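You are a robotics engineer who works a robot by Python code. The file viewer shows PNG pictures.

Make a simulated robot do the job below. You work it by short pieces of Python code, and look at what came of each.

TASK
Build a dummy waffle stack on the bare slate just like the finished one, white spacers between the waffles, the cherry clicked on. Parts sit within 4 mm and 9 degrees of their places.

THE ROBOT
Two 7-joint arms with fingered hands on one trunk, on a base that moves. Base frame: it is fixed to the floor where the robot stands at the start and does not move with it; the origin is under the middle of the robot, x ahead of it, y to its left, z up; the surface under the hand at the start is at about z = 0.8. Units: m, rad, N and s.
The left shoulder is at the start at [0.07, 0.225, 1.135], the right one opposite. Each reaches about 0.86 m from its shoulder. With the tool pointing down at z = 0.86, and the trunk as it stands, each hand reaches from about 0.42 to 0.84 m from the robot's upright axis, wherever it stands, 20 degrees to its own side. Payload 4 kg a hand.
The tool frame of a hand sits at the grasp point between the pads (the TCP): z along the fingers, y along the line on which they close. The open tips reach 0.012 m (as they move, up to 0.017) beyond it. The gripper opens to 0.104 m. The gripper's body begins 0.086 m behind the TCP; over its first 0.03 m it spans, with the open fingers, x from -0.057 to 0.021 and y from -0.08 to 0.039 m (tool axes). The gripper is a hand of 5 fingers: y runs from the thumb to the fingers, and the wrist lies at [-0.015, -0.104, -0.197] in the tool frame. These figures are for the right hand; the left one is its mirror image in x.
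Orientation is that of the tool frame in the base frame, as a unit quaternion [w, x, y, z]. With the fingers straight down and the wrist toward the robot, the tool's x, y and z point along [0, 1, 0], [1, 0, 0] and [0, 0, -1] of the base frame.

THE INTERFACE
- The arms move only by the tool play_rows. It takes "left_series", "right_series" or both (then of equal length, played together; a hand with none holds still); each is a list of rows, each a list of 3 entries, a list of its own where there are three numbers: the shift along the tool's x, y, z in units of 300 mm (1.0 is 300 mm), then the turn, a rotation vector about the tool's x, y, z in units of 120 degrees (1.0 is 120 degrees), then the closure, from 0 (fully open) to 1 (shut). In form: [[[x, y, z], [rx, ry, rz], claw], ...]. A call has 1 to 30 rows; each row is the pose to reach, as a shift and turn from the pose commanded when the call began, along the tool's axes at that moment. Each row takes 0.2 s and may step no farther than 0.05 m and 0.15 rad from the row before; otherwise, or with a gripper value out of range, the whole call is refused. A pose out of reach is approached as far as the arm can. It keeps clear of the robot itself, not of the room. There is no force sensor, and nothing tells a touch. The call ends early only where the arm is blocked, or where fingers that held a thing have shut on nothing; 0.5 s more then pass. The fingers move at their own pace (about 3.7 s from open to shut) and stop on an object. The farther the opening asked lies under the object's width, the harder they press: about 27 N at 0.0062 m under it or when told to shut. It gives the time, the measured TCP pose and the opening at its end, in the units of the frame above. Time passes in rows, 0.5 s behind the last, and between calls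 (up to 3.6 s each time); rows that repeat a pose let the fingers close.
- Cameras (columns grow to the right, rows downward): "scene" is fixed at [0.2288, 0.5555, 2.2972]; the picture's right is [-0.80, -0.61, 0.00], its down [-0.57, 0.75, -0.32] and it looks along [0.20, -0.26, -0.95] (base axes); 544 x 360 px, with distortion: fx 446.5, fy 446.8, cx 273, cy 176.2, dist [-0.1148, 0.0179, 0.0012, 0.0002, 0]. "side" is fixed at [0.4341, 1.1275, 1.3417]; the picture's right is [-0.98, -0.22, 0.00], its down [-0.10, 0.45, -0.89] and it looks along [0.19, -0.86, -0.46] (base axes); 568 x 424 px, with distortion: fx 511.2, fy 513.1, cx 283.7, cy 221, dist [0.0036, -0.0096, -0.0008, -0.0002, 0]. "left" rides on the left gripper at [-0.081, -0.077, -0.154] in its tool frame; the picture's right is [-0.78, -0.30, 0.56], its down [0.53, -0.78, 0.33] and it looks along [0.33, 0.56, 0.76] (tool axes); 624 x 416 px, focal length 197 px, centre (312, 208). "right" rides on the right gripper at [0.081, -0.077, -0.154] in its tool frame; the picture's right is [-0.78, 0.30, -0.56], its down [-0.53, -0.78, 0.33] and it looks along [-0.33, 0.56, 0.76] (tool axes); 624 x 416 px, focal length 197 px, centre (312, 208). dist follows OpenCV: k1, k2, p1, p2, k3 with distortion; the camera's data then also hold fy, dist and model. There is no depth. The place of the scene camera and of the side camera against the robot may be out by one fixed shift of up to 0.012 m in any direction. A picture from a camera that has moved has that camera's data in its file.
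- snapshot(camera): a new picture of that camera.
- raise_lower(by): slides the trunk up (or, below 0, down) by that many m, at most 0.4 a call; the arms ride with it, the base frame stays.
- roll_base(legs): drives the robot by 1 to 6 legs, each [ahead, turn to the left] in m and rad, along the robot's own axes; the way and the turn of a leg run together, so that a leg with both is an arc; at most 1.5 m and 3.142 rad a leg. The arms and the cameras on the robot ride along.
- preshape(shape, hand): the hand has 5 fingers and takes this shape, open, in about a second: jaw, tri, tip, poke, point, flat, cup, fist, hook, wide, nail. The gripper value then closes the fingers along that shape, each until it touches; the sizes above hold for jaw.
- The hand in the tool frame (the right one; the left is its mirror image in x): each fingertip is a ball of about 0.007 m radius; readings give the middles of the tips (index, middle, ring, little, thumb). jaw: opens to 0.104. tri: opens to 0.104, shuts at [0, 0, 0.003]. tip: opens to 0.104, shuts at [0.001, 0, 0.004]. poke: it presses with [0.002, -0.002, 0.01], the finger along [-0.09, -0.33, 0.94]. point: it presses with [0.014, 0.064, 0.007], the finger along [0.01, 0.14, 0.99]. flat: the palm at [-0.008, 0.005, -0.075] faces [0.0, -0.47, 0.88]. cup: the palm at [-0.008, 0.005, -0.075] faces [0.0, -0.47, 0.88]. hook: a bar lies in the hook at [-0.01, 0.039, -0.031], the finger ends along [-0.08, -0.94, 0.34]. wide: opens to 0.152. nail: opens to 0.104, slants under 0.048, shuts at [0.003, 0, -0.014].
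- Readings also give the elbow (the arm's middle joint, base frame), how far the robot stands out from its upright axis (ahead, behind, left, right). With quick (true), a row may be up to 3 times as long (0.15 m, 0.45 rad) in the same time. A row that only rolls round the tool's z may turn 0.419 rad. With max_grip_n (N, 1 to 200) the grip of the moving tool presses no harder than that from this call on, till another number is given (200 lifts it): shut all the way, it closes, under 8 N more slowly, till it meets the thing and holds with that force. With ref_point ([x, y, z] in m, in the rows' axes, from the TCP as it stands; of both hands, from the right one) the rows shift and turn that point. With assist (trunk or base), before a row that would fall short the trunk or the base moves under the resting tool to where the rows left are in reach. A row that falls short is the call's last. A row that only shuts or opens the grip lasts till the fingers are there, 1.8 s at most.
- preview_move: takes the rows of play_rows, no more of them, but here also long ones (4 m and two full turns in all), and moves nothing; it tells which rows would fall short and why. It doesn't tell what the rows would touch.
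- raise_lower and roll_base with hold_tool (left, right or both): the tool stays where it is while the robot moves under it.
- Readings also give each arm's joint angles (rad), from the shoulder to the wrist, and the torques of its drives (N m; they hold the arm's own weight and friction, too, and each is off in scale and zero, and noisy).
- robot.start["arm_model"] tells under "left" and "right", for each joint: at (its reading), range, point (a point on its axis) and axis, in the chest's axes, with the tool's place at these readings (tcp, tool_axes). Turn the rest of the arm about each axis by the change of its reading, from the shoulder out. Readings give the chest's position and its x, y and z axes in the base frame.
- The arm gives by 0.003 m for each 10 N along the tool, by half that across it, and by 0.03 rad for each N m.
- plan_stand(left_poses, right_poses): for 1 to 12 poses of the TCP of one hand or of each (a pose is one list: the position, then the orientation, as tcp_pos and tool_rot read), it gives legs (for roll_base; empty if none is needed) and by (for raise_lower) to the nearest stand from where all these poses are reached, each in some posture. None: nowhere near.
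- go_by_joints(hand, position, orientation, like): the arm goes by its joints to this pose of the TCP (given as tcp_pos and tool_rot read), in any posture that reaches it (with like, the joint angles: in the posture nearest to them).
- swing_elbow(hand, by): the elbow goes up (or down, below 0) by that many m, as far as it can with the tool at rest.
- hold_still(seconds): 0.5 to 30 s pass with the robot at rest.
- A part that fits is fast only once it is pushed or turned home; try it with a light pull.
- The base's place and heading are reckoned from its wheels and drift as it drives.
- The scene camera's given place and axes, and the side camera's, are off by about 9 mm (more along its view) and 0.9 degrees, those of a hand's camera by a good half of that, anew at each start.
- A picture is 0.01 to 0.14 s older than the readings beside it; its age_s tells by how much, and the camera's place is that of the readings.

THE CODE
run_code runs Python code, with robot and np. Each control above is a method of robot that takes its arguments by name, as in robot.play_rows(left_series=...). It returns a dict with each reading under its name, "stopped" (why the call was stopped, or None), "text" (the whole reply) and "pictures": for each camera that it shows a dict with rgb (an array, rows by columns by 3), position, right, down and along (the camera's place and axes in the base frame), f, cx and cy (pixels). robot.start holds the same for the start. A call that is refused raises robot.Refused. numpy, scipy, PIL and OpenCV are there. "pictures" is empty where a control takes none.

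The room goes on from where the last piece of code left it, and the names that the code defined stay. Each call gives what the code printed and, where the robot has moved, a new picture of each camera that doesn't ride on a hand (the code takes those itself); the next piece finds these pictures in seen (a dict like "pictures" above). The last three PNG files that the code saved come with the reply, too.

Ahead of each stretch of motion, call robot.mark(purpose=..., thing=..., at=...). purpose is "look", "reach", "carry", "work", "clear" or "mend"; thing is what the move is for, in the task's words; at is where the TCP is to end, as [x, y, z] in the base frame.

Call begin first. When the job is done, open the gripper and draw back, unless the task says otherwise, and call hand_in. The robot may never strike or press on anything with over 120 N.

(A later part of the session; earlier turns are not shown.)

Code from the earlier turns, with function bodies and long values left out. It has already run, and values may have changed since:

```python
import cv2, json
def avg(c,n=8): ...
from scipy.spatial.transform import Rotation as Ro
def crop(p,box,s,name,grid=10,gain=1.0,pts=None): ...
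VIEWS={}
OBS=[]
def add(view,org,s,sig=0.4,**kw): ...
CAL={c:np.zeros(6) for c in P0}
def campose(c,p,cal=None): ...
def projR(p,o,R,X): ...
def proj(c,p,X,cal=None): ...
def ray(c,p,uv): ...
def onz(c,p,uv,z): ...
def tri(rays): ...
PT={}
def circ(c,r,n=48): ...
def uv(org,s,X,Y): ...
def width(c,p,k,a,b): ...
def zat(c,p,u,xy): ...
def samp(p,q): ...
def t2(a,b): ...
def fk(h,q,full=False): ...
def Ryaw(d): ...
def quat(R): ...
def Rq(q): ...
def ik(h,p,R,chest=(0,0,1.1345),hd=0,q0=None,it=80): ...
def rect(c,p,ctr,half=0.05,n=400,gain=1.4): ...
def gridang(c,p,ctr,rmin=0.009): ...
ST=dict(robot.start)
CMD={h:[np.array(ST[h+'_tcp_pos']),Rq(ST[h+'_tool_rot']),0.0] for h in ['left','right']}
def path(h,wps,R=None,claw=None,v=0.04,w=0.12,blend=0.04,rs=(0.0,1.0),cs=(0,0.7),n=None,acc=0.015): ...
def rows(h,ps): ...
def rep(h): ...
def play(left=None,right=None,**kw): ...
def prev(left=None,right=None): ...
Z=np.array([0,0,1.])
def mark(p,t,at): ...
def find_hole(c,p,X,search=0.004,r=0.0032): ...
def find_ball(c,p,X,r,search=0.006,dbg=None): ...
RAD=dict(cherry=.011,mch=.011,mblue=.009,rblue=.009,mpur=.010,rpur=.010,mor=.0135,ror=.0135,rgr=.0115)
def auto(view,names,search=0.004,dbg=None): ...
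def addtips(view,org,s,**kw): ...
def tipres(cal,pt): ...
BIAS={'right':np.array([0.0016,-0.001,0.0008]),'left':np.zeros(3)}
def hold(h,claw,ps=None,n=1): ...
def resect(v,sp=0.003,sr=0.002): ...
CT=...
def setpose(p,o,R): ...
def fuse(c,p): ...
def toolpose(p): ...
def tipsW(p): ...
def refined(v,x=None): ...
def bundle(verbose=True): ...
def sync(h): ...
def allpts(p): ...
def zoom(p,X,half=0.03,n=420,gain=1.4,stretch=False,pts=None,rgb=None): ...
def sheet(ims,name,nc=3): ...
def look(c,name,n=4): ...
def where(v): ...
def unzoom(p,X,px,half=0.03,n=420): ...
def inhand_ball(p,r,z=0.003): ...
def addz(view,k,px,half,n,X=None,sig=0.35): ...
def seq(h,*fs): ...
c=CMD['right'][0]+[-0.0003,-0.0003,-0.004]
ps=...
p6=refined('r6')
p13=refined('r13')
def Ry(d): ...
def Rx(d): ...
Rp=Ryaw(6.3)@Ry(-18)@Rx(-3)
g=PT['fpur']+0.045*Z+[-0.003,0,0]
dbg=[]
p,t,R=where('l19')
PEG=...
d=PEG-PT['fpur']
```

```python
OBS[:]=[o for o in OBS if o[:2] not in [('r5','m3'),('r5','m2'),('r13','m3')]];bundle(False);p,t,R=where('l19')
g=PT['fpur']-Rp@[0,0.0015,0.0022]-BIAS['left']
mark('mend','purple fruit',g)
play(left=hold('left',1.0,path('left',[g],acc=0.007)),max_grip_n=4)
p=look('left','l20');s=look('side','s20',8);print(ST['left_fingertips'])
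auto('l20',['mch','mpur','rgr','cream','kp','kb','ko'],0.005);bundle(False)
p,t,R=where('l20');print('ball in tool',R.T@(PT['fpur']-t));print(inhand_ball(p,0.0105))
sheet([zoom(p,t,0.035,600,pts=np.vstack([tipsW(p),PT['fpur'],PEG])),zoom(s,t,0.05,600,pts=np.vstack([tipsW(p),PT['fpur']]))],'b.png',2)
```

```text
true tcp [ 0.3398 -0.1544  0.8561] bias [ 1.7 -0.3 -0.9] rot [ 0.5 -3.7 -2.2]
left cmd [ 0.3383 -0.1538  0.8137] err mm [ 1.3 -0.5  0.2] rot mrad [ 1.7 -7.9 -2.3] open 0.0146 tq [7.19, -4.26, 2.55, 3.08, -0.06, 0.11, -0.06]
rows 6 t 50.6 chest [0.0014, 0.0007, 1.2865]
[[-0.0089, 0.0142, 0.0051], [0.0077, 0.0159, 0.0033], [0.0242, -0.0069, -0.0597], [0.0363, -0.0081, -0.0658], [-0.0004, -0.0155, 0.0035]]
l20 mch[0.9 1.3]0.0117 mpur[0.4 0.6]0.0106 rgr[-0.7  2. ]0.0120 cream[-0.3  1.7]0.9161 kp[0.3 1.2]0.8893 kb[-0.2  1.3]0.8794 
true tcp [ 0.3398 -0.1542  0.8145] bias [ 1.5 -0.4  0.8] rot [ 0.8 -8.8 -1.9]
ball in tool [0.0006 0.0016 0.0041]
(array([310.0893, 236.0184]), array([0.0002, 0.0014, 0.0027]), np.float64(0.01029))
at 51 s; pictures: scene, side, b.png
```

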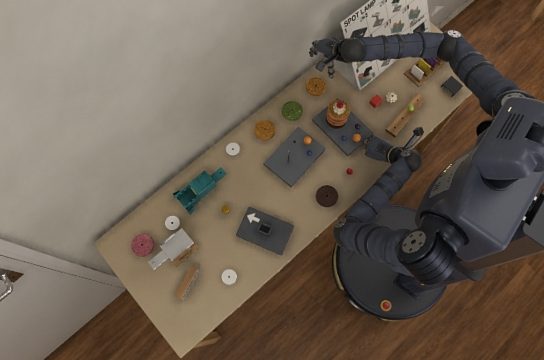

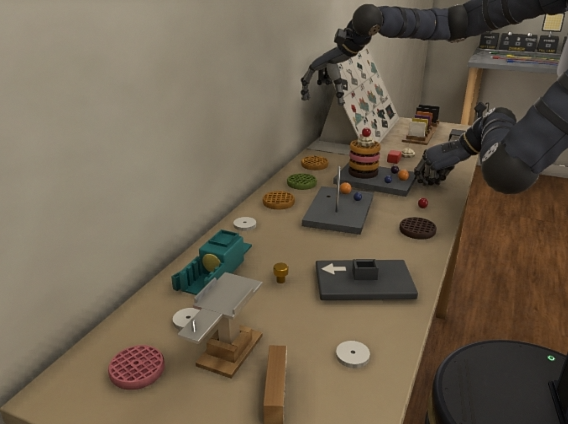

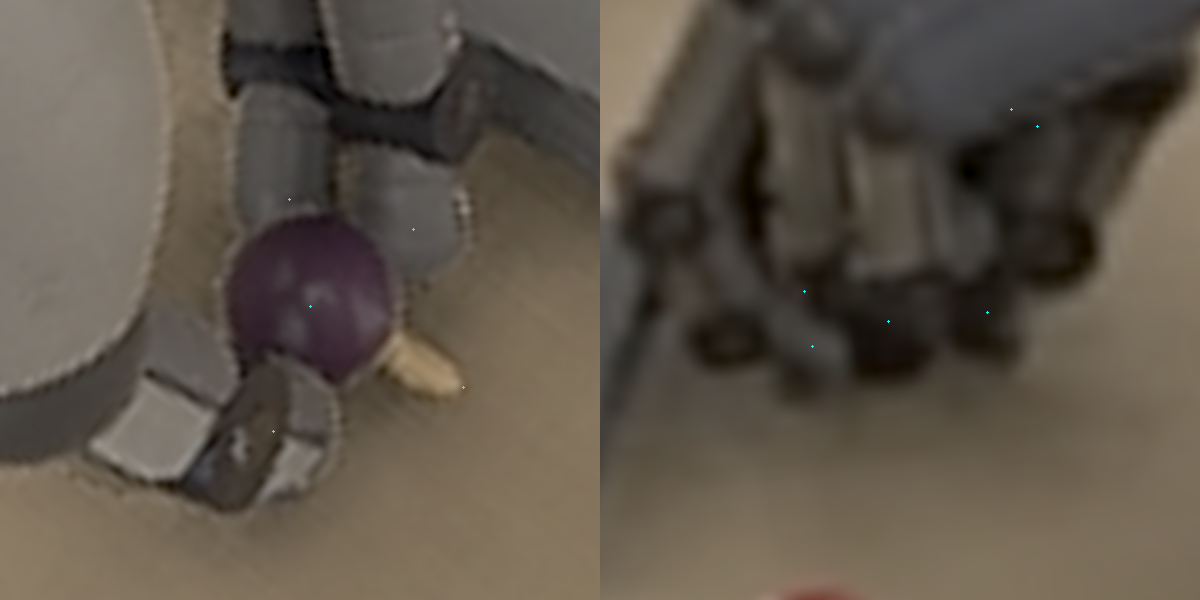

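```python
dt=R.T@(PEG-PT['fpur']);dt/=np.linalg.norm(dt);print(dt)
def Rplace(dt,yaw):
    y=np.array([0,1.,0]);y=y-dt*(dt@y);y/=np.linalg.norm(y)
    return Ryaw(yaw)@np.array([np.cross(y,dt),y,dt])
# rough sphere model of the right hand in its tool frame (mirror for the left)
def handpts(h,half):
    L=[((0.0085,half+.008,0.004),.007),((-0.0085,half+.008,0.004),.007),((0,-half-.008,0.003),.0085),
       ((0.0085,half*.75+.022,-0.008),.008),((-0.0085,half*.75+.023,-0.008),.008),((0.01,half*.45+.036,-0.034),.01),((-0.009,half*.45+.038,-0.034),.01),
       ((0.012,0.03,-0.068),.013),((-0.01,0.03,-0.068),.013),((-0.03,0.028,-0.07),.013),((-0.047,0.022,-0.073),.012),
       ((-0.028,0.025,-0.033),.009),((-0.045,0.02,-0.04),.009),((-0.026,0.0,-0.035),.008),((-0.04,0,-0.042),.008),
       ((0,-half*.75-.02,-0.018),.011),((0.003,-half*.4-.033,-0.05),.014),((0.005,-0.047,-0.08),.019),((0.003,-0.058,-0.11),.02),
       ((-0.04,-0.005,-0.095),.018),((-0.038,-0.04,-0.118),.018),((-0.015,-0.07,-0.14),.036),((-0.015,-0.104,-0.197),.048),
       ((0.085,-0.084,-0.164),.024),((0.045,-0.085,-0.162),.012)]
    P_=np.array([x for x,_ in L]);P_[:,0]*=1 if h=='right' else -1
    return P_,np.array([r for _,r in L])
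CYL={'model':(PT['mch'][:2],0.039,0.899),'mtop':(PT['mch'][:2],0.018,0.942),'pin':(PT['pt'][:2],0.003,0.928),'mor':(PT['mor'][:2],.014,.845),'mblue':(PT['mblue'][:2],.01,.837),'mpur':(PT['mpur'][:2],.011,.839),
 'orange':(PT['orange'][:2],.014,.845),'blue':(PT['blue'][:2],.01,.837),'cherry':(PT['cherry'][:2],.012,.822),'knob':((0.62,0.359),.013,.832),'cube':((0.441,-0.305),.021,.826),'tpin':((0.667,0.64),.003,.921),'gr':(PT['gr'][:2],.038,.814),'rgr':(PT['rgr'][:2],.012,.842)}
POLY={'plate':([(0.672,0.502),(0.610,0.514),(0.629,0.601),(0.690,0.589)],0.91),'tongue':([(0.675,0.59),(0.645,0.598),(0.656,0.658),(0.686,0.652)],0.904),'lamp':([(0.752,0.30),(0.70,0.31),(0.72,0.38),(0.775,0.365)],0.862),'lamp2':([(0.775,0.365),(0.72,0.38),(0.715,0.447),(0.805,0.43)],0.84),'sign':([(0.562,0.57),(0.542,0.676),(0.566,0.68),(0.586,0.575)],0.84),
 'card':([(0.72,-0.345),(0.60,-0.335),(0.55,-0.75),(0.65,-0.77)],1.065),'card2':([(0.60,-0.335),(0.53,-0.315),(0.44,-0.74),(0.55,-0.75)],0.95),'filters':([(0.42,-0.45),(0.36,-0.45),(0.33,-0.66),(0.40,-0.67)],0.86)}
def clear(h,ps,skip=(),half=None,lim=0.025):
    out={}
    ps=[CMD[h]]+ps;ps=ps+[[(a[0]+b[0])/2,Ro.from_matrix([a[1],b[1]]).mean().as_matrix(),a[2]] for a,b in zip(ps,ps[1:])]
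    for i,(t_,R_,c_) in enumerate(ps):
        P_,r=handpts(h,(1-c_)*0.052 if half is None else half);W=t_+P_@R_.T;D={}
        for k,(xy,rad,top) in CYL.items(): D[k]=np.hypot(np.maximum(np.linalg.norm(W[:,:2]-xy,axis=1)-rad,0),np.maximum(W[:,2]-top,0))-r
        for k,(pl,top) in POLY.items():
            pl=np.array(pl,np.float32)*1000;D[k]=np.hypot([max(0,-cv2.pointPolygonTest(pl,(w[0]*1000,w[1]*1000),True)/1000) for w in W],np.maximum(W[:,2]-top,0))-r
        D['wall']=(0.781+0.187*W[:,1]-W[:,0])*0.983-r
        for k,x in D.items():
            if k not in skip and x.min()<min(lim,out.get(k,(9,))[0]): out[k]=(round(float(x.min()),4),i,int(x.argmin()))
    print('near:',out)
c=CMD['left'][0]
for yaw in [-45,-55,-65]:
    Rl=Rplace(dt,yaw)
    ps=path('left',[[c[0]-0.003,c[1],0.88],[0.40,-0.01,0.92],[0.575,0.014,0.91],PT['hA']+0.034*Z],Rl,rs=(0.15,0.85),blend=0.05,acc=0.009,v=0.035,w=0.13)
    print(yaw,'cam',PT['hA']+0.016*Z+Rl@CT['left'][0]);ps2=ps+[[PT['hA']+0.016*Z,Rl,1.0]]
    clear('left',ps2,half=0.007);prev(left=ps2)
```

```text
[-0.7875 -0.0914  0.6095]
-45 cam [ 0.407  -0.0513  0.8568]
near: {'mor': (0.0144, 0, 6), 'orange': (0.009, 20, 16), 'blue': (0.0084, 20, 16)}
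20 every row is in reach
left fingertips at the last pose, as now bent (base frame): [[0.595, 0.003, 0.825], [0.602, 0.009, 0.84], [0.554, 0.0, 0.889], [0.554, 0.003, 0.902], [0.577, 0.026, 0.831]]
-55 cam [ 0.3984 -0.0195  0.8568]
near: {'mor': (0.0144, 0, 6), 'orange': (0.0147, 21, 5), 'blue': (0.0082, 21, 16), 'cherry': (0.0149, 21, 23)}
21 every row is in reach
left fingertips at the last pose, as now bent (base frame): [[0.593, 0.001, 0.825], [0.6, 0.006, 0.84], [0.552, 0.005, 0.889], [0.552, 0.009, 0.902], [0.579, 0.028, 0.831]]
-65 cam [0.3955 0.0134 0.8568]
near: {'mor': (0.0144, 0, 6), 'orange': (0.0072, 22, 5), 'blue': (0.0101, 22, 16), 'cherry': (0.0214, 22, 23)}
22 every row is in reach
left fingertips at the last pose, as now bent (base frame): [[0.59, 0.0, 0.825], [0.599, 0.003, 0.84], [0.551, 0.011, 0.889], [0.552, 0.014, 0.902], [0.581, 0.029, 0.831]]
at 51 s; pictures: scene, side
```

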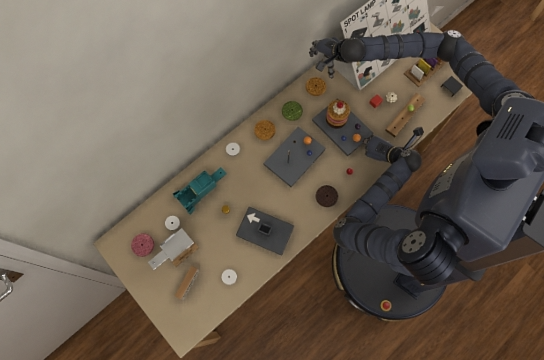

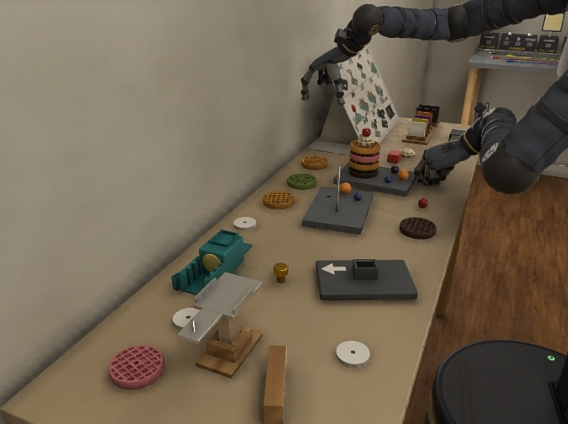

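```python
Rl=Rplace(dt,-56)
mark('mend','purple fruit',PT['hA']+0.016*Z)
ps=path('left',[[c[0]-0.003,c[1],0.88],[0.40,-0.01,0.92],[0.575,0.014,0.91],PT['hA']+0.034*Z],Rl,rs=(0.15,0.85),blend=0.05,acc=0.009,v=0.035,w=0.13)
play(left=ps)
p=look('left','l21',6);s=look('side','s21',16);q=look('right','r21');print(ST['left_fingertips']);print(inhand_ball(p,0.0105))
crop(p,(0,0,624,416),2,'a.png',20,1.3,pts=allpts(p))
X0=PT['hA']+0.018*Z;ax=np.array([PT['hA']+z*Z for z in [0,0.011,0.032]])
sheet([zoom(p,X0,0.035,600,pts=ax),zoom(s,X0,0.035,600,pts=ax)],'b.png',2)
crop(q,(0,0,624,416),2,'c.png',20,1.3)
```

```text
left cmd [0.5846 0.0137 0.852 ] err mm [0.5 0.5 0.1] rot mrad [ 3.  -1.3 -2.3] open 0.0148 tq [16.09, -1.37, 4.75, 0.93, -0.83, -0.35, 0.04]
rows 20 t 55.0 chest [0.0001, -0.0007, 1.2841]
[[-0.0089, 0.0142, 0.0051], [0.0089, 0.0164, 0.0043], [0.0245, -0.006, -0.0621], [0.0354, -0.0069, -0.0666], [-0.0001, -0.0165, 0.0027]]
(array([310.1469, 236.0766]), array([0.0002, 0.0013, 0.0028]), np.float64(0.01064))
at 55 s; pictures: scene, side, a.png, b.png, c.png
```

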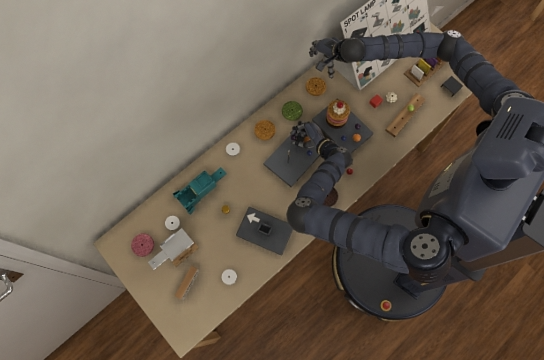

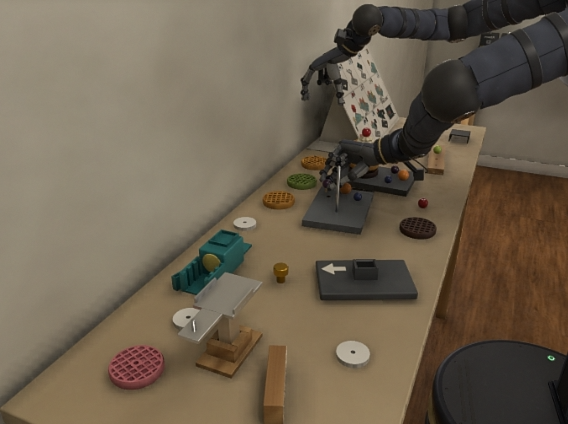

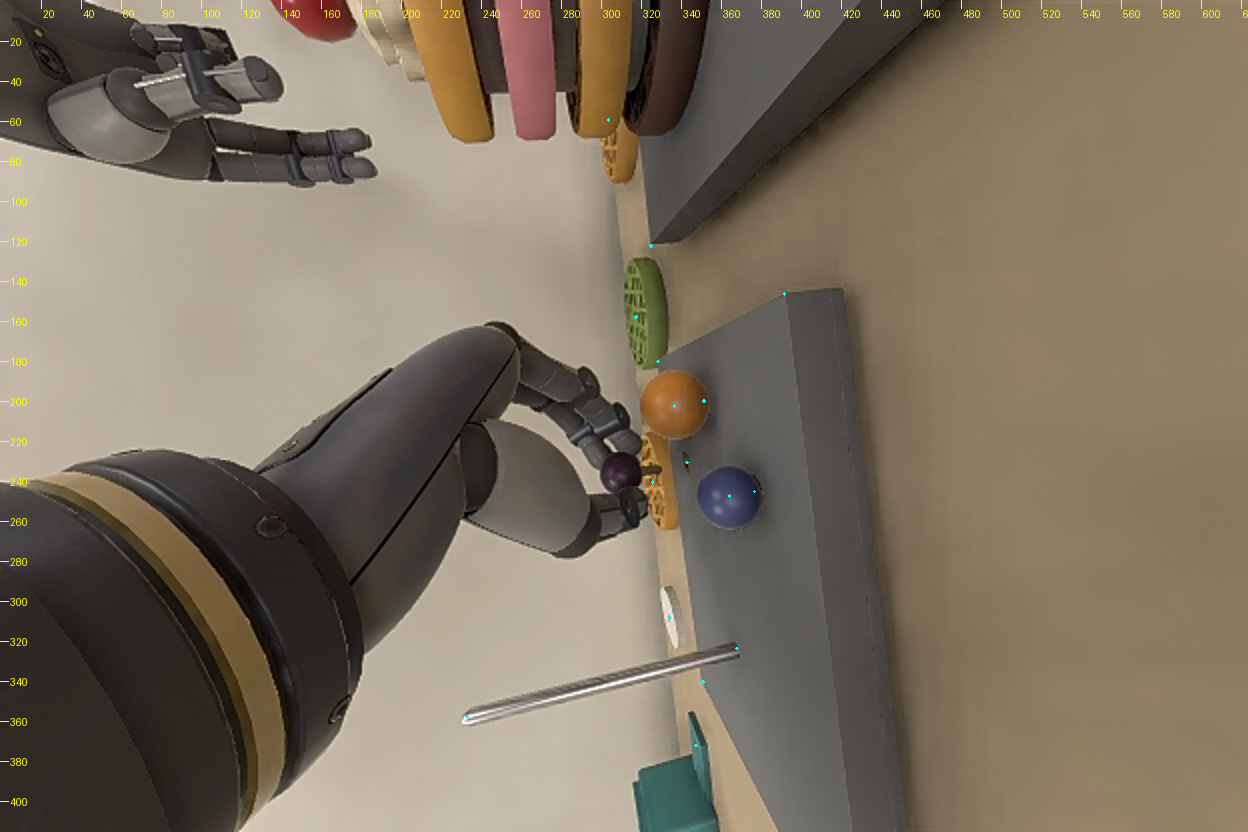

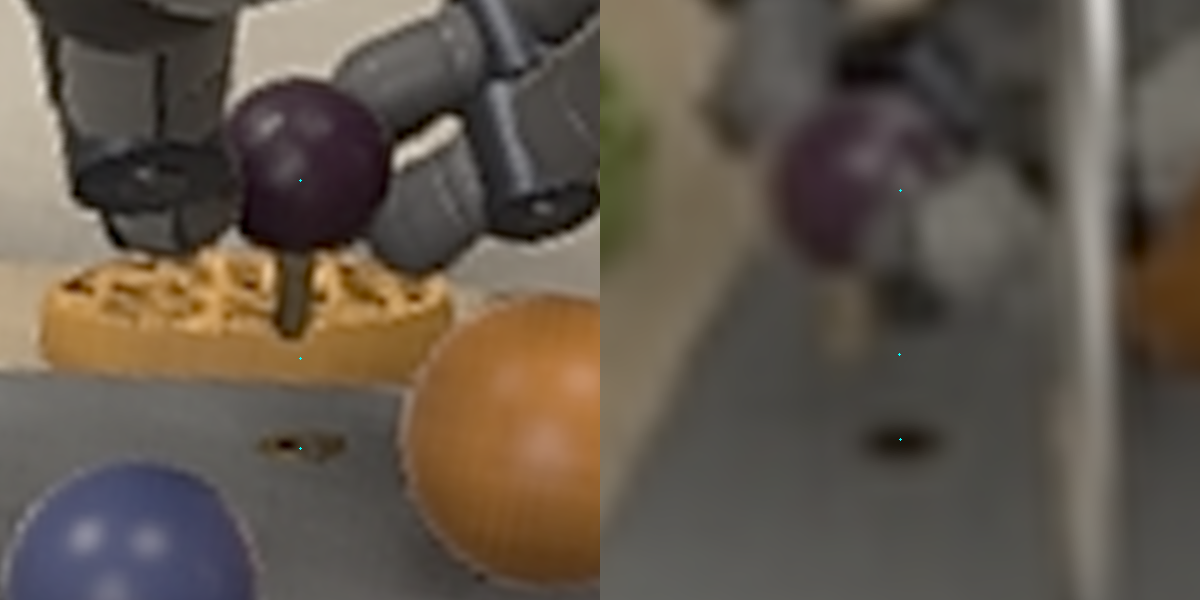

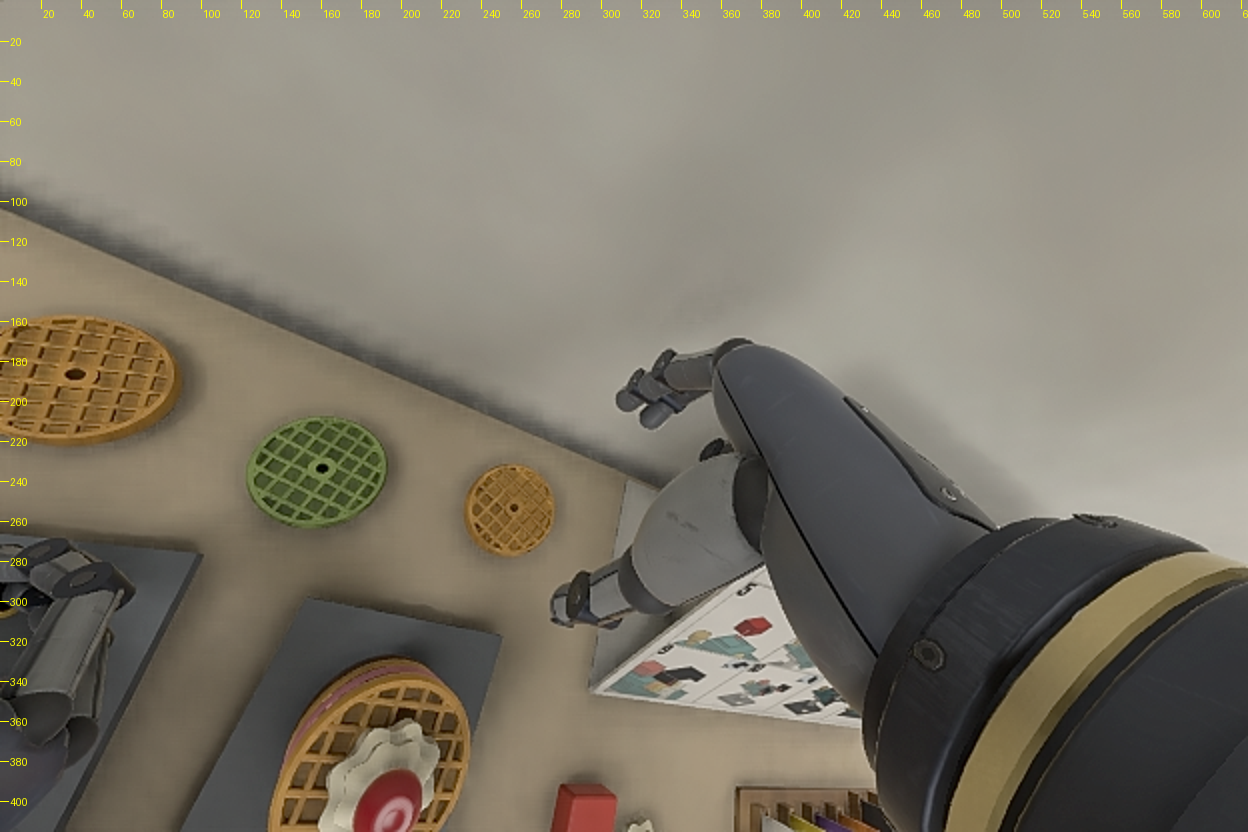

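```python
ut=unzoom(p,X0,(289,338),0.035,600);us=unzoom(s,X0,(845,352),0.035,600);ub=inhand_ball(p,0.0105)[0];usb=unzoom(s,X0,(860,178),0.035,600)
addz('l21','hA',(302,447),0.035,600,X0);addz('s21','hA',(902,441),0.035,600,X0);auto('l21',['blue','orange']);add('l21',(0,0),2,0.5,pt=(463,720),pb=(736,650),c3=(784,293),m1=(651,243))
bundle(['hA','pt']);p,t,R=where('l21')
tip=tri([ray('left',p,ut),ray('side',s,us)]);ball=tri([ray('left',p,ub),ray('side',s,usb)])
print('peg',tip-ball,'ball in tool',R.T@(ball-t),'tip-hole',tip-PT['hA'])
off=tip-PT['hA'];c=CMD['left'][0]
d=(tip-ball)/np.linalg.norm(tip-ball);dR=Ro.from_rotvec(0.6*np.cross(d,-Z)).as_matrix()
sh=(tip-t)-dR@(tip-t)
e=c+sh-off+[0,0,0.001]
play(left=path('left',[e+0.006*Z,e],dR@CMD['left'][1],rs=(0,0.6),acc=0.004))
p=look('left','l22',6);s=look('side','s22',16);print(inhand_ball(p,0.0105))
auto('l22',['blue','orange']);bundle(False);p,t,R=where('l22')
X0=PT['hA']+0.01*Z;ax=np.array([PT['hA']+z*Z for z in [0,0.022]])
sheet([zoom(p,X0,0.03,600,pts=ax),zoom(s,X0,0.03,600,pts=ax)],'b.png',2)
```

```text
l21 blue[-0.2  0.3]0.0097 orange[-0.2  0.1]0.0138 
left [ 2.1  7.  -4.7 -0.7  3.6 -2.4] [0.4 0.5 0.8 1.6 1.2 1. ]
right [  5.1  -1.2   0.5 -10.7  -0.2 -11.1] [0.4 0.4 0.7 1.  1.3 0.9]
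hA [0.5845 0.0136 0.8179] [0.6 0.4 0.7]
pt [0.5543 0.0905 0.9275] [0.7 0.4 0.7]
rms 0.32680265043148216
true tcp [0.5861 0.0138 0.852 ] bias [ 1.5  0.1 -0. ] rot [ 1.7 -1.8 -1. ]
peg [ 0.0016  0.0019 -0.0211] ball in tool [0.0005 0.0016 0.0027] tip-hole [0.0061 0.002  0.0118]
left cmd [0.5795 0.0129 0.8415] err mm [ 0.6  1.4 -0.6] rot mrad [ 1.7 -1.4 -1.4] open 0.0148 tq [15.5, -1.31, 4.59, 0.71, -0.76, -0.41, 0.02]
rows 3 t 56.1 chest [0.0, -0.0006, 1.2841]
(array([310.0869, 236.1202]), array([0.0002, 0.0012, 0.0028]), np.float64(0.0105))
l22 blue[-1.2 -1.7]0.0096 orange[-0.5 -1.4]0.0140 
true tcp [0.5795 0.0147 0.8416] bias [-0.   1.8  0.1] rot [ 1.9 -1.8 -0.6]
at 56 s; pictures: scene, side, b.png
```

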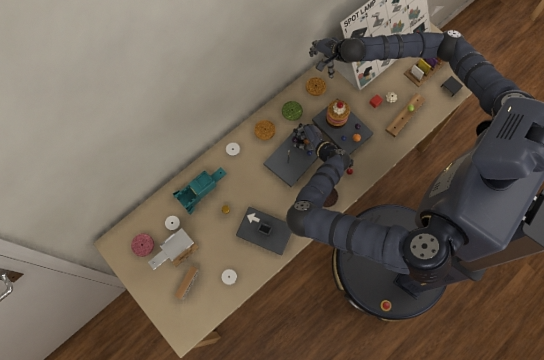

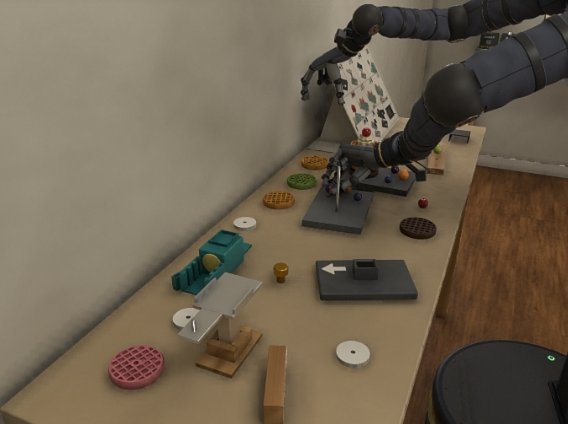

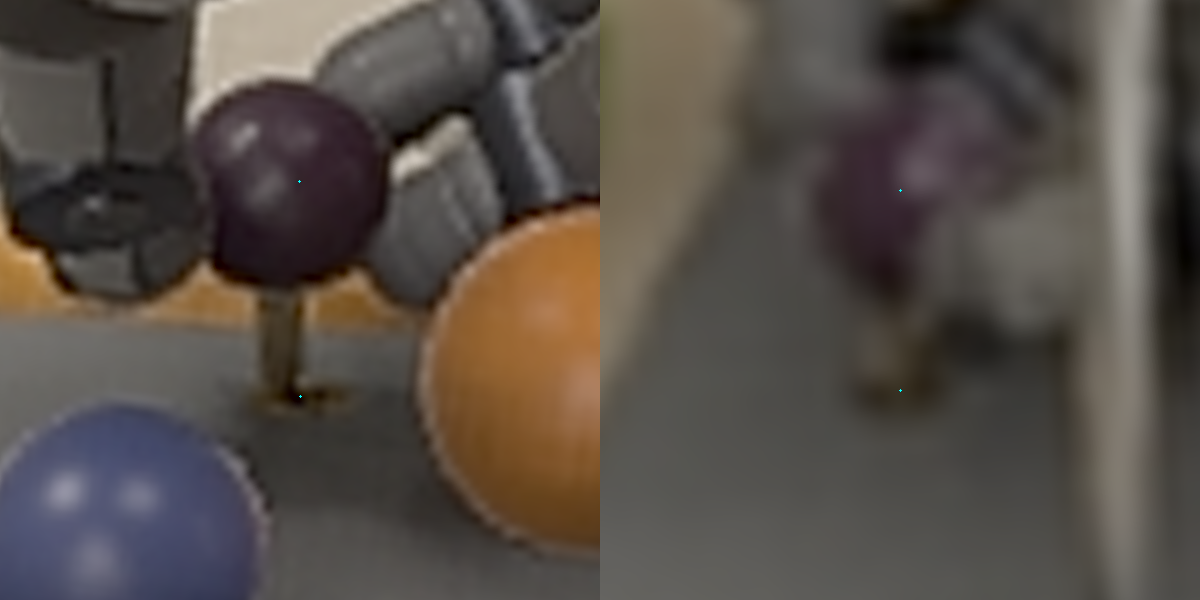

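```python
c=CMD['left'][0];R_=CMD['left'][1]
play(left=[[c+[0.0009,-0.0014,-0.0003],R_,1.0],[c+[0.0009,-0.0014,-0.0018],R_,1.0]])
p=look('left','l23',6);s=look('side','s23',16);print(inhand_ball(p,0.0105))
auto('l23',['blue','orange']);bundle(False);p,t,R=where('l23')
ax=np.array([PT['hA']+z*Z for z in [0,0.02]])
sheet([zoom(p,X0,0.03,600,pts=ax),zoom(s,X0,0.03,600,pts=ax)],'b.png',2)
```

```text
left cmd [0.5804 0.0115 0.8397] err mm [-0.7  0.7 -1.7] rot mrad [ 1.7 -1.4 -1.4] open 0.0148 tq [16.05, -1.49, 4.6, 1.01, -0.76, -0.27, 0.07]
rows 2 t 56.8 chest [-0.0001, -0.0006, 1.2841]
(array([310.189 , 236.1497]), array([0.0001, 0.0011, 0.0029]), np.float64(0.01064))
l23 blue[ 0.9 -1.6]0.0097 orange[ 0.8 -1.3]0.0140 
true tcp [0.5797 0.0126 0.8391] bias [-0.6  1.1 -0.5] rot [ 2.1 -1.1 -0.5]
at 57 s; pictures: scene, side, b.png
```

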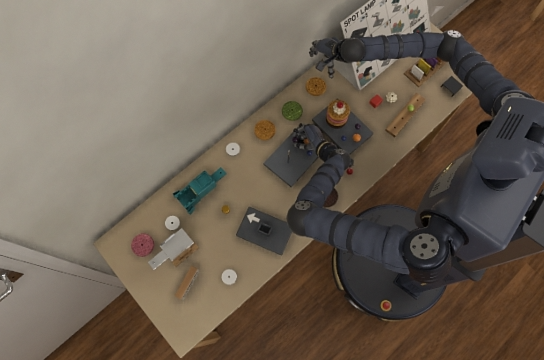

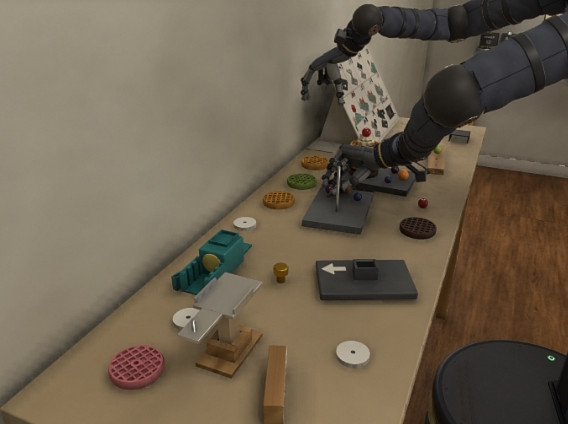

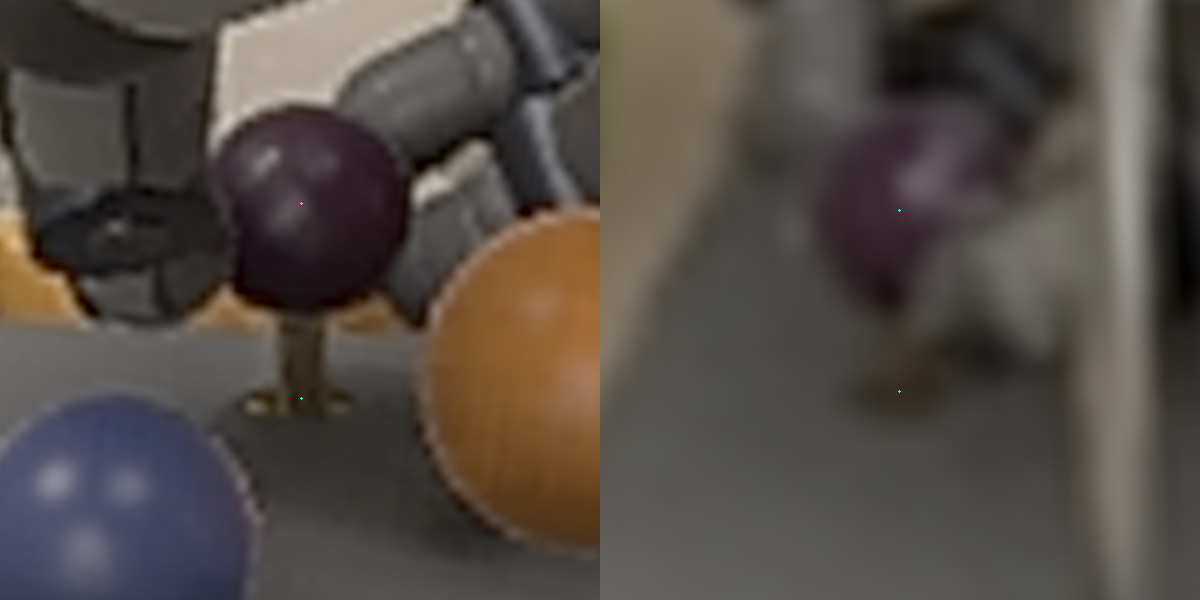

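```python
c=CMD['left'][0]+[0.0009,0.0004,-0.006]
ps=path('left',[c],n=3,acc=0.002);clear('left',ps,half=0.012)
play(left=ps)
p=look('left','l24',4);u=inhand_ball(p,0.0105);print(u)
auto('l24',['blue','orange']);bundle(False);p,t,R=where('l24');ims=[zoom(p,X0,0.03,600,pts=ax)]
if np.linalg.norm(u[0]-[310.15,236.1])<1.5:
    mark('clear','purple fruit',c+0.08*Z)
    play(left=hold('left',0.78))
    p=look('left','l25',4);auto('l25',['blue','orange']);bundle(False);p,t,R=where('l25');ims+=[zoom(p,X0,0.03,600,pts=X0)]
sheet(ims,'b.png',2)
```

```text
near: {'orange': (0.0154, 3, 5), 'blue': (0.0093, 3, 16), 'cherry': (0.0241, 3, 23)}
left cmd [0.5813 0.0119 0.8337] err mm [-0.2 -0.1  1. ] rot mrad [ 3.2 -2.7  1. ] open 0.0148 tq [14.67, -0.8, 4.27, 1.68, -0.54, -0.1, 0.06]
rows 3 t 57.9 chest [-0.0002, -0.0006, 1.2842]
(array([310.0439, 236.3987]), array([0.0003, 0.0009, 0.0029]), np.float64(0.0105))
l24 blue[-1.3 -1.3]0.0098 orange[-0.7 -0.9]0.0140 
true tcp [0.5812 0.0127 0.8341] bias [-0.1  0.8  0.4] rot [ 2.7 -2.6  1.1]
left cmd [0.5813 0.0119 0.8337] err mm [-0.3  0.6 -0.7] rot mrad [ 1.7 -1.4 -1.4] open 0.0212 tq [15.87, -1.49, 4.83, 0.47, -0.67, -0.2, 0.07]
rows 1 t 58.8 chest [-0.0002, -0.0006, 1.2841]
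l25 blue[-0.5 -0.9]0.0097 orange[-0.3 -0.6]0.0140 
true tcp [0.5804 0.0126 0.8335] bias [-0.9  0.7 -0.2] rot [ 2.9 -1.3  0.1]
at 59 s; pictures: scene, side, b.png
```

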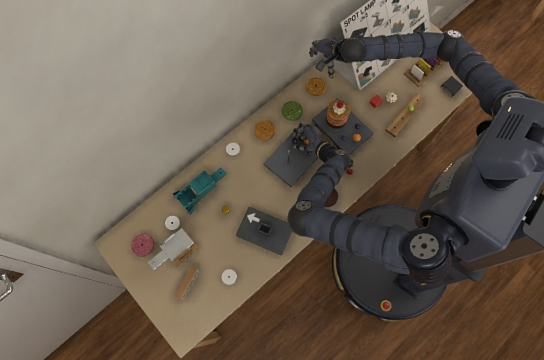

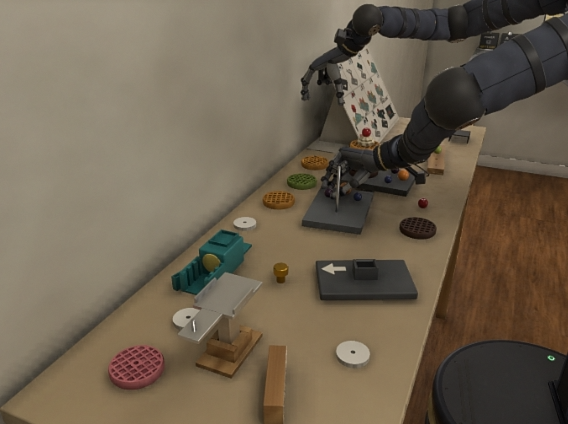

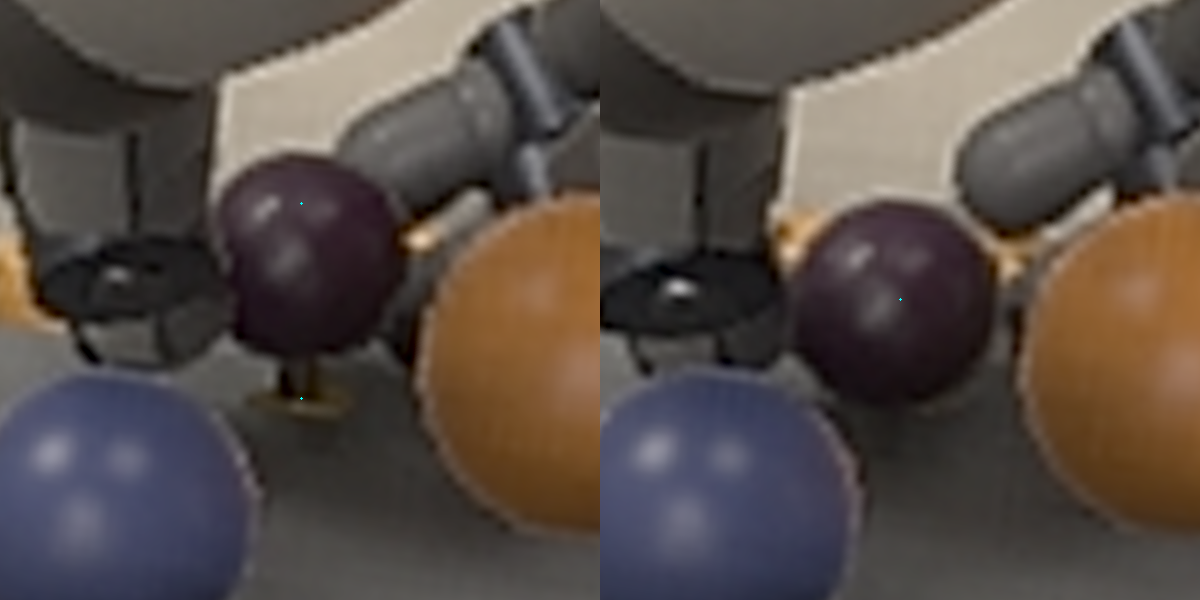

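```python
PT['purple']=PT['hA']+0.0098*Z;RAD['purple']=0.0105;CYL['purple']=(PT['hA'][:2],.011,.839)
auto('l25',['purple'])
c=CMD['left'][0];g=np.array([*PT['br'][:2],0.85])
mark('reach','brown waffle',g)
ps=path('left',[[c[0],c[1],0.90],[0.42,0.015,0.93],g+0.05*Z,g],Ryaw(-7),0.1,rs=(0.15,0.9),cs=(0.12,0.6),blend=0.05,acc=0.01,w=0.13)
clear('left',ps);prev(left=ps)
play(left=ps)
p=look('left','l26');s=look('side','s26',8);print(ST['left_fingertips'])
auto('s26',['purple'])
crop(p,(0,0,624,416),2,'a.png',20,1.3,pts=allpts(p))
```

```text
l25 purple[0.1 0.5]0.0106 
near: {'orange': (0.0152, 0, 5), 'blue': (0.0093, 0, 16), 'cherry': (0.0241, 0, 23), 'purple': (0.0003, 0, 2)}
15 every row is in reach
left fingertips at the last pose, as now bent (base frame): [[0.392, 0.095, 0.846], [0.395, 0.112, 0.846], [0.373, 0.131, 0.912], [0.373, 0.142, 0.917], [0.356, 0.108, 0.847]]
left cmd [0.3751 0.105  0.85  ] err mm [-1.1  0.5 -1.2] rot mrad [-0.3 -5.6  0.5] open 0.0934 tq [9.68, 1.26, 3.4, 3.11, -0.78, 0.14, 0.04]
rows 15 t 62.2 chest [0.0009, 0.0, 1.2856]
[[-0.0091, 0.0538, 0.0036], [0.0086, 0.0521, 0.0034], [0.0256, -0.0072, -0.0561], [0.0369, -0.0089, -0.062], [0.0005, -0.0552, 0.0027]]
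s26 purple[0.1 0.4]0.0104
at 62 s; pictures: scene, side, a.png
```

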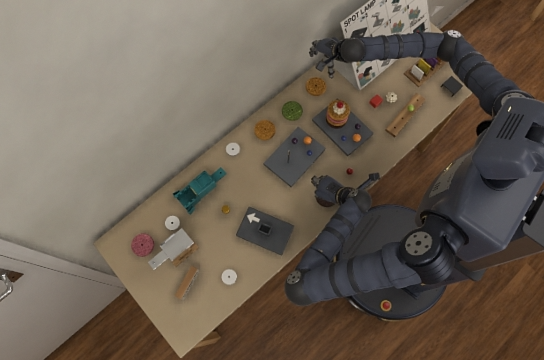

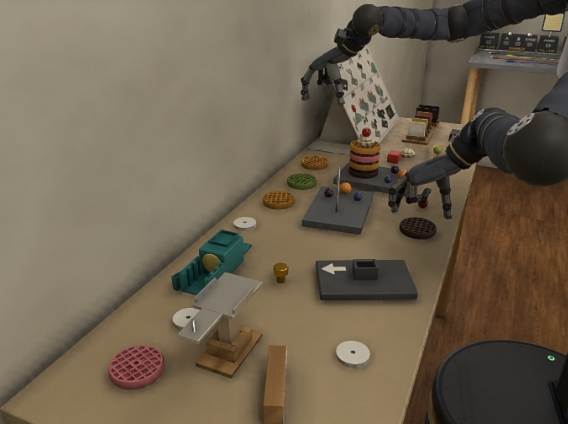

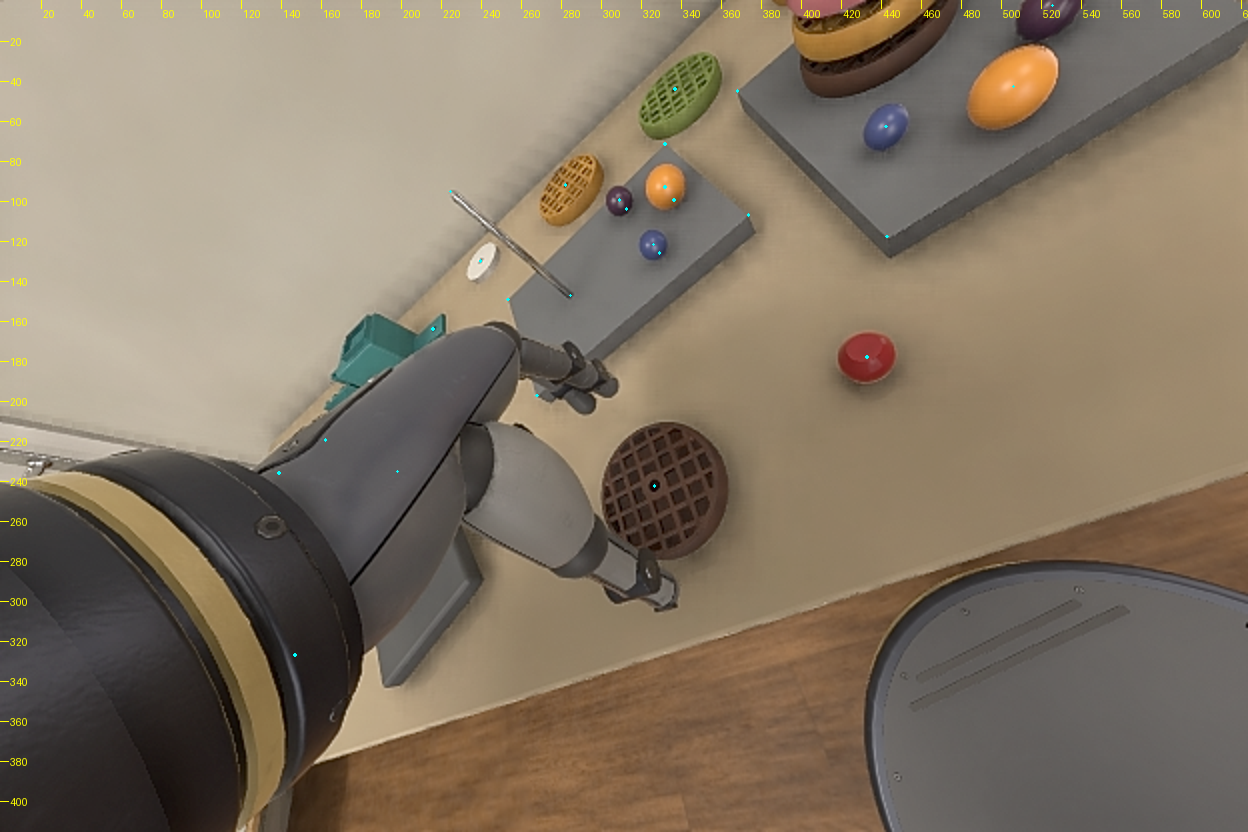

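```python
auto('l26',['br','cherry','mblue','mor','blue','orange','purple','sp1']);bundle(['purple','mpur','br']);p,t,R=where('l26')
print(gridang('left',p,PT['br']))
g=np.array([*PT['br'][:2],0.8118])-BIAS['left']*[0.7,0.7,0]
mark('reach','brown waffle',g)
play(left=hold('left',1.0,path('left',[g],claw=0.14,acc=0.008)),max_grip_n=6)
p=look('left','l27');s=look('side','s27',8);print(ST['left_fingertips'])
auto('l27',['cherry','mblue','blue','orange','purple']);bundle(False);p,t,R=where('l27')
u,X,_=find_hole('left',p,PT['br']);print('hole',u,X-PT['br'],'in tool',R.T@(X-t))
sheet([zoom(p,t,0.06,600,pts=np.vstack([tipsW(p),circ(X,0.037)])),zoom(s,t,0.06,600,pts=np.vstack([tipsW(p),circ(X,0.037)]))],'b.png',2)
```

```text
l26 br[ 0.  -0.3]0.9934 cherry[-0.5  0.1]0.0113 mblue[-0.2  0.3]0.0096 mor[-1.7  1.7]0.0140 blue[-0.1  0.3]0.0096 orange[0.2 0.2]0.0140 purple[-0.   0.7]0.0105 sp1[ 0.2 -0.2]0.7557 
left [ 2.2  7.3 -5.   0.2  3.6 -2.9] [0.4 0.4 0.6 1.5 1.1 1. ]
right [  5.1  -1.1   0.5 -10.7   0.4 -11. ] [0.4 0.4 0.6 1.  1.3 0.9]
br [0.3752 0.105  0.8137] [0.5 0.4 0.6]
mpur [ 0.4362 -0.1708  0.828 ] [0.6 0.4 0.6]
purple [0.5842 0.0141 0.8276] [0.9 0.4 0.6]
rms 0.3312467066814824
true tcp [0.3734 0.1051 0.8498] bias [-1.7  0.1 -0.2] rot [-0.4 -4.3  0.8]
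(np.float64(-10.0), np.float64(0.011000000000000001))
left cmd [0.3764 0.1049 0.8118] err mm [1.9 0.2 1.3] rot mrad [-0.3 -5.6  0.5] open 0.0702 tq [10.23, 1.1, 3.98, 3.59, -0.67, 0.05, 0.05]
rows 5 t 65.0 chest [0.0009, -0.0001, 1.2857]
[[-0.0092, 0.0415, 0.0038], [0.0094, 0.0414, 0.0037], [0.0257, -0.0069, -0.0601], [0.0357, -0.0073, -0.0658], [0.0007, -0.0462, 0.0031]]
l27 cherry[0. 0.]0.0115 mblue[0.1 0.1]0.0097 blue[0.  0.5]0.0097 orange[0.3 0.1]0.0140 purple[0.4 0.2]0.0105 
true tcp [0.3772 0.1048 0.8126] bias [ 0.9 -0.1  0.8] rot [ 0.1 -4.3  0.6]
hole [308.1957 236.9126] [0.0013 0.0003 0.    ] in tool [ 0.0004 -0.0008 -0.0011]
at 65 s; pictures: scene, side, b.png
```

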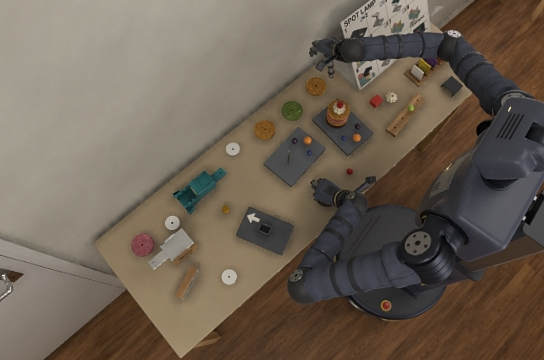

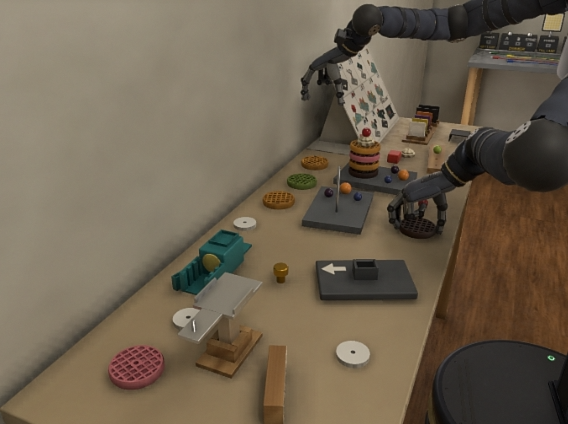

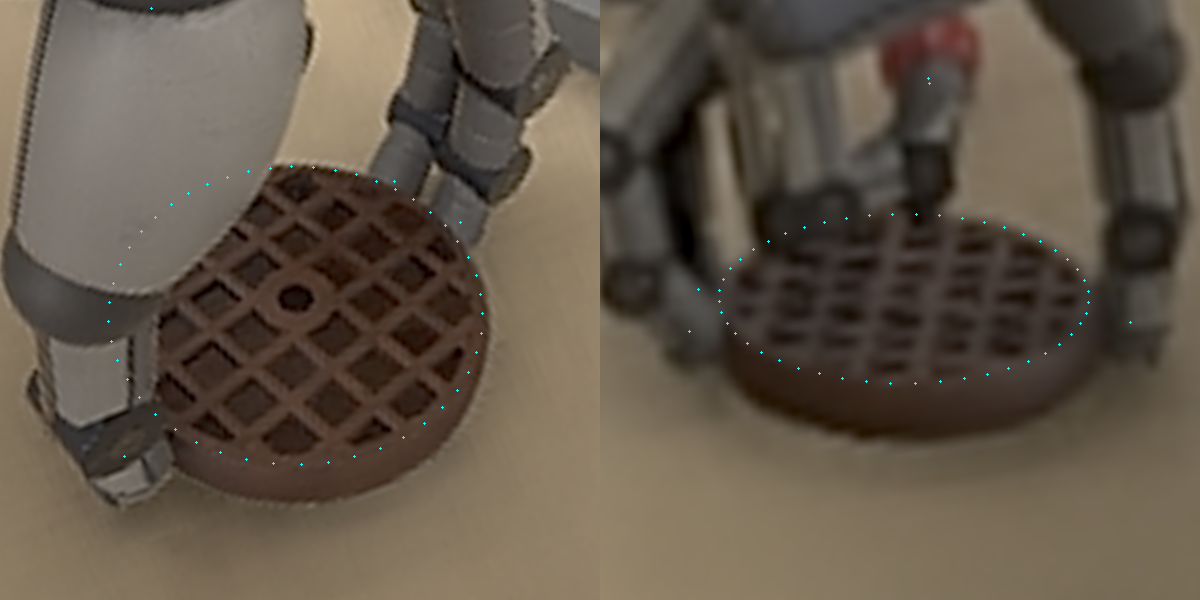

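```python
HT=R.T@(X-t);TH=0.014
def over(h,Rl,gap=0.005): return PT['pt']+(gap+TH)*Z-Rl@HT
def holecheck(v,sv=None,rad=0.037,name='b.png'):
    p,t,R=where(v);h=p['h'];u,X,_=find_hole(h,p,t+R@HT)
    off=X+R@[0,0,TH]-PT['pt'];print('hole px',u,'in tool',R.T@(X-t),'bottom - pin top',np.round(off*1000,1))
    pts=np.vstack([circ(X,rad),X,PT['pt'],PT['pb']])
    sheet([zoom(p,t,0.06,600,pts=pts)]+([zoom(VIEWS[sv][1],t-0.01*Z,0.06,600,pts=pts)] if sv else []),name,2)
    return off
c=CMD['left'][0];Rl=Ryaw(-1);g=over('left',Rl)
mark('carry','brown waffle',[*PT['pb'][:2],0.831])
ps=path('left',[c+0.04*Z,[0.47,0.097,0.965],g+0.02*Z,g],Rl,blend=0.04,acc=0.009,v=0.035,rs=(0.1,0.8));clear('left',ps,half=0.036)
play(left=ps)
p=look('left','l28');s=look('side','s28',8);print(ST['left_fingertips'])
dbg=[];auto('l28',['blue','orange','purple','g1','gr','g2','mblue','mch'],dbg=dbg);bundle(['pt']);off=holecheck('l28','s28')
crop(p,(0,0,624,416),2,'a.png',20,1.3,pts=allpts(refined('l28')))
```

```text
near: {}
left cmd [0.5552 0.0897 0.9454] err mm [ 3.6 -0.3  2.3] rot mrad [-0.  -2.8  0.5] open 0.0701 tq [15.69, 0.18, 5.69, 1.5, -0.77, 0.32, 0.05]
rows 11 t 67.6 chest [0.0004, 0.0004, 1.2861]
[[-0.0078, 0.042, 0.004], [0.0086, 0.0392, 0.0042], [0.0254, -0.0053, -0.0654], [0.0374, -0.0062, -0.0695], [0.0007, -0.0462, 0.0031]]
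l28 blue[-0.7 -0.4]0.0094 orange[-0.4 -0.5]0.0142 purple[-0.3 -0.4]0.0104 g1[-0.5 -0.2]0.9094 gr[-0.6 -0.5]0.9558 g2[-1.  -0.8]0.8897 mblue[-4.9 -1.8]0.0082 
left [ 2.2  7.1 -5.3 -0.8  3.6 -2.5] [0.4 0.4 0.6 1.4 1.1 0.9]
right [  5.2  -0.9   0.6 -10.3   0.1 -11.1] [0.4 0.4 0.6 1.  1.2 0.9]
pt [0.5542 0.0901 0.9275] [0.6 0.4 0.6]
rms 0.3792125323216201
big ('l28', 'mblue') [0.9337 0.1875]
true tcp [0.5569 0.0889 0.948 ] bias [ 1.8 -0.9  2.6] rot [ 1.3 -0.4  1.4]
hole px [308.1399 237.048 ] in tool [ 0.0005 -0.0009 -0.0011] bottom - pin top [ 1.8 -0.7  7.6]
at 68 s; pictures: scene, side, b.png, a.png
```

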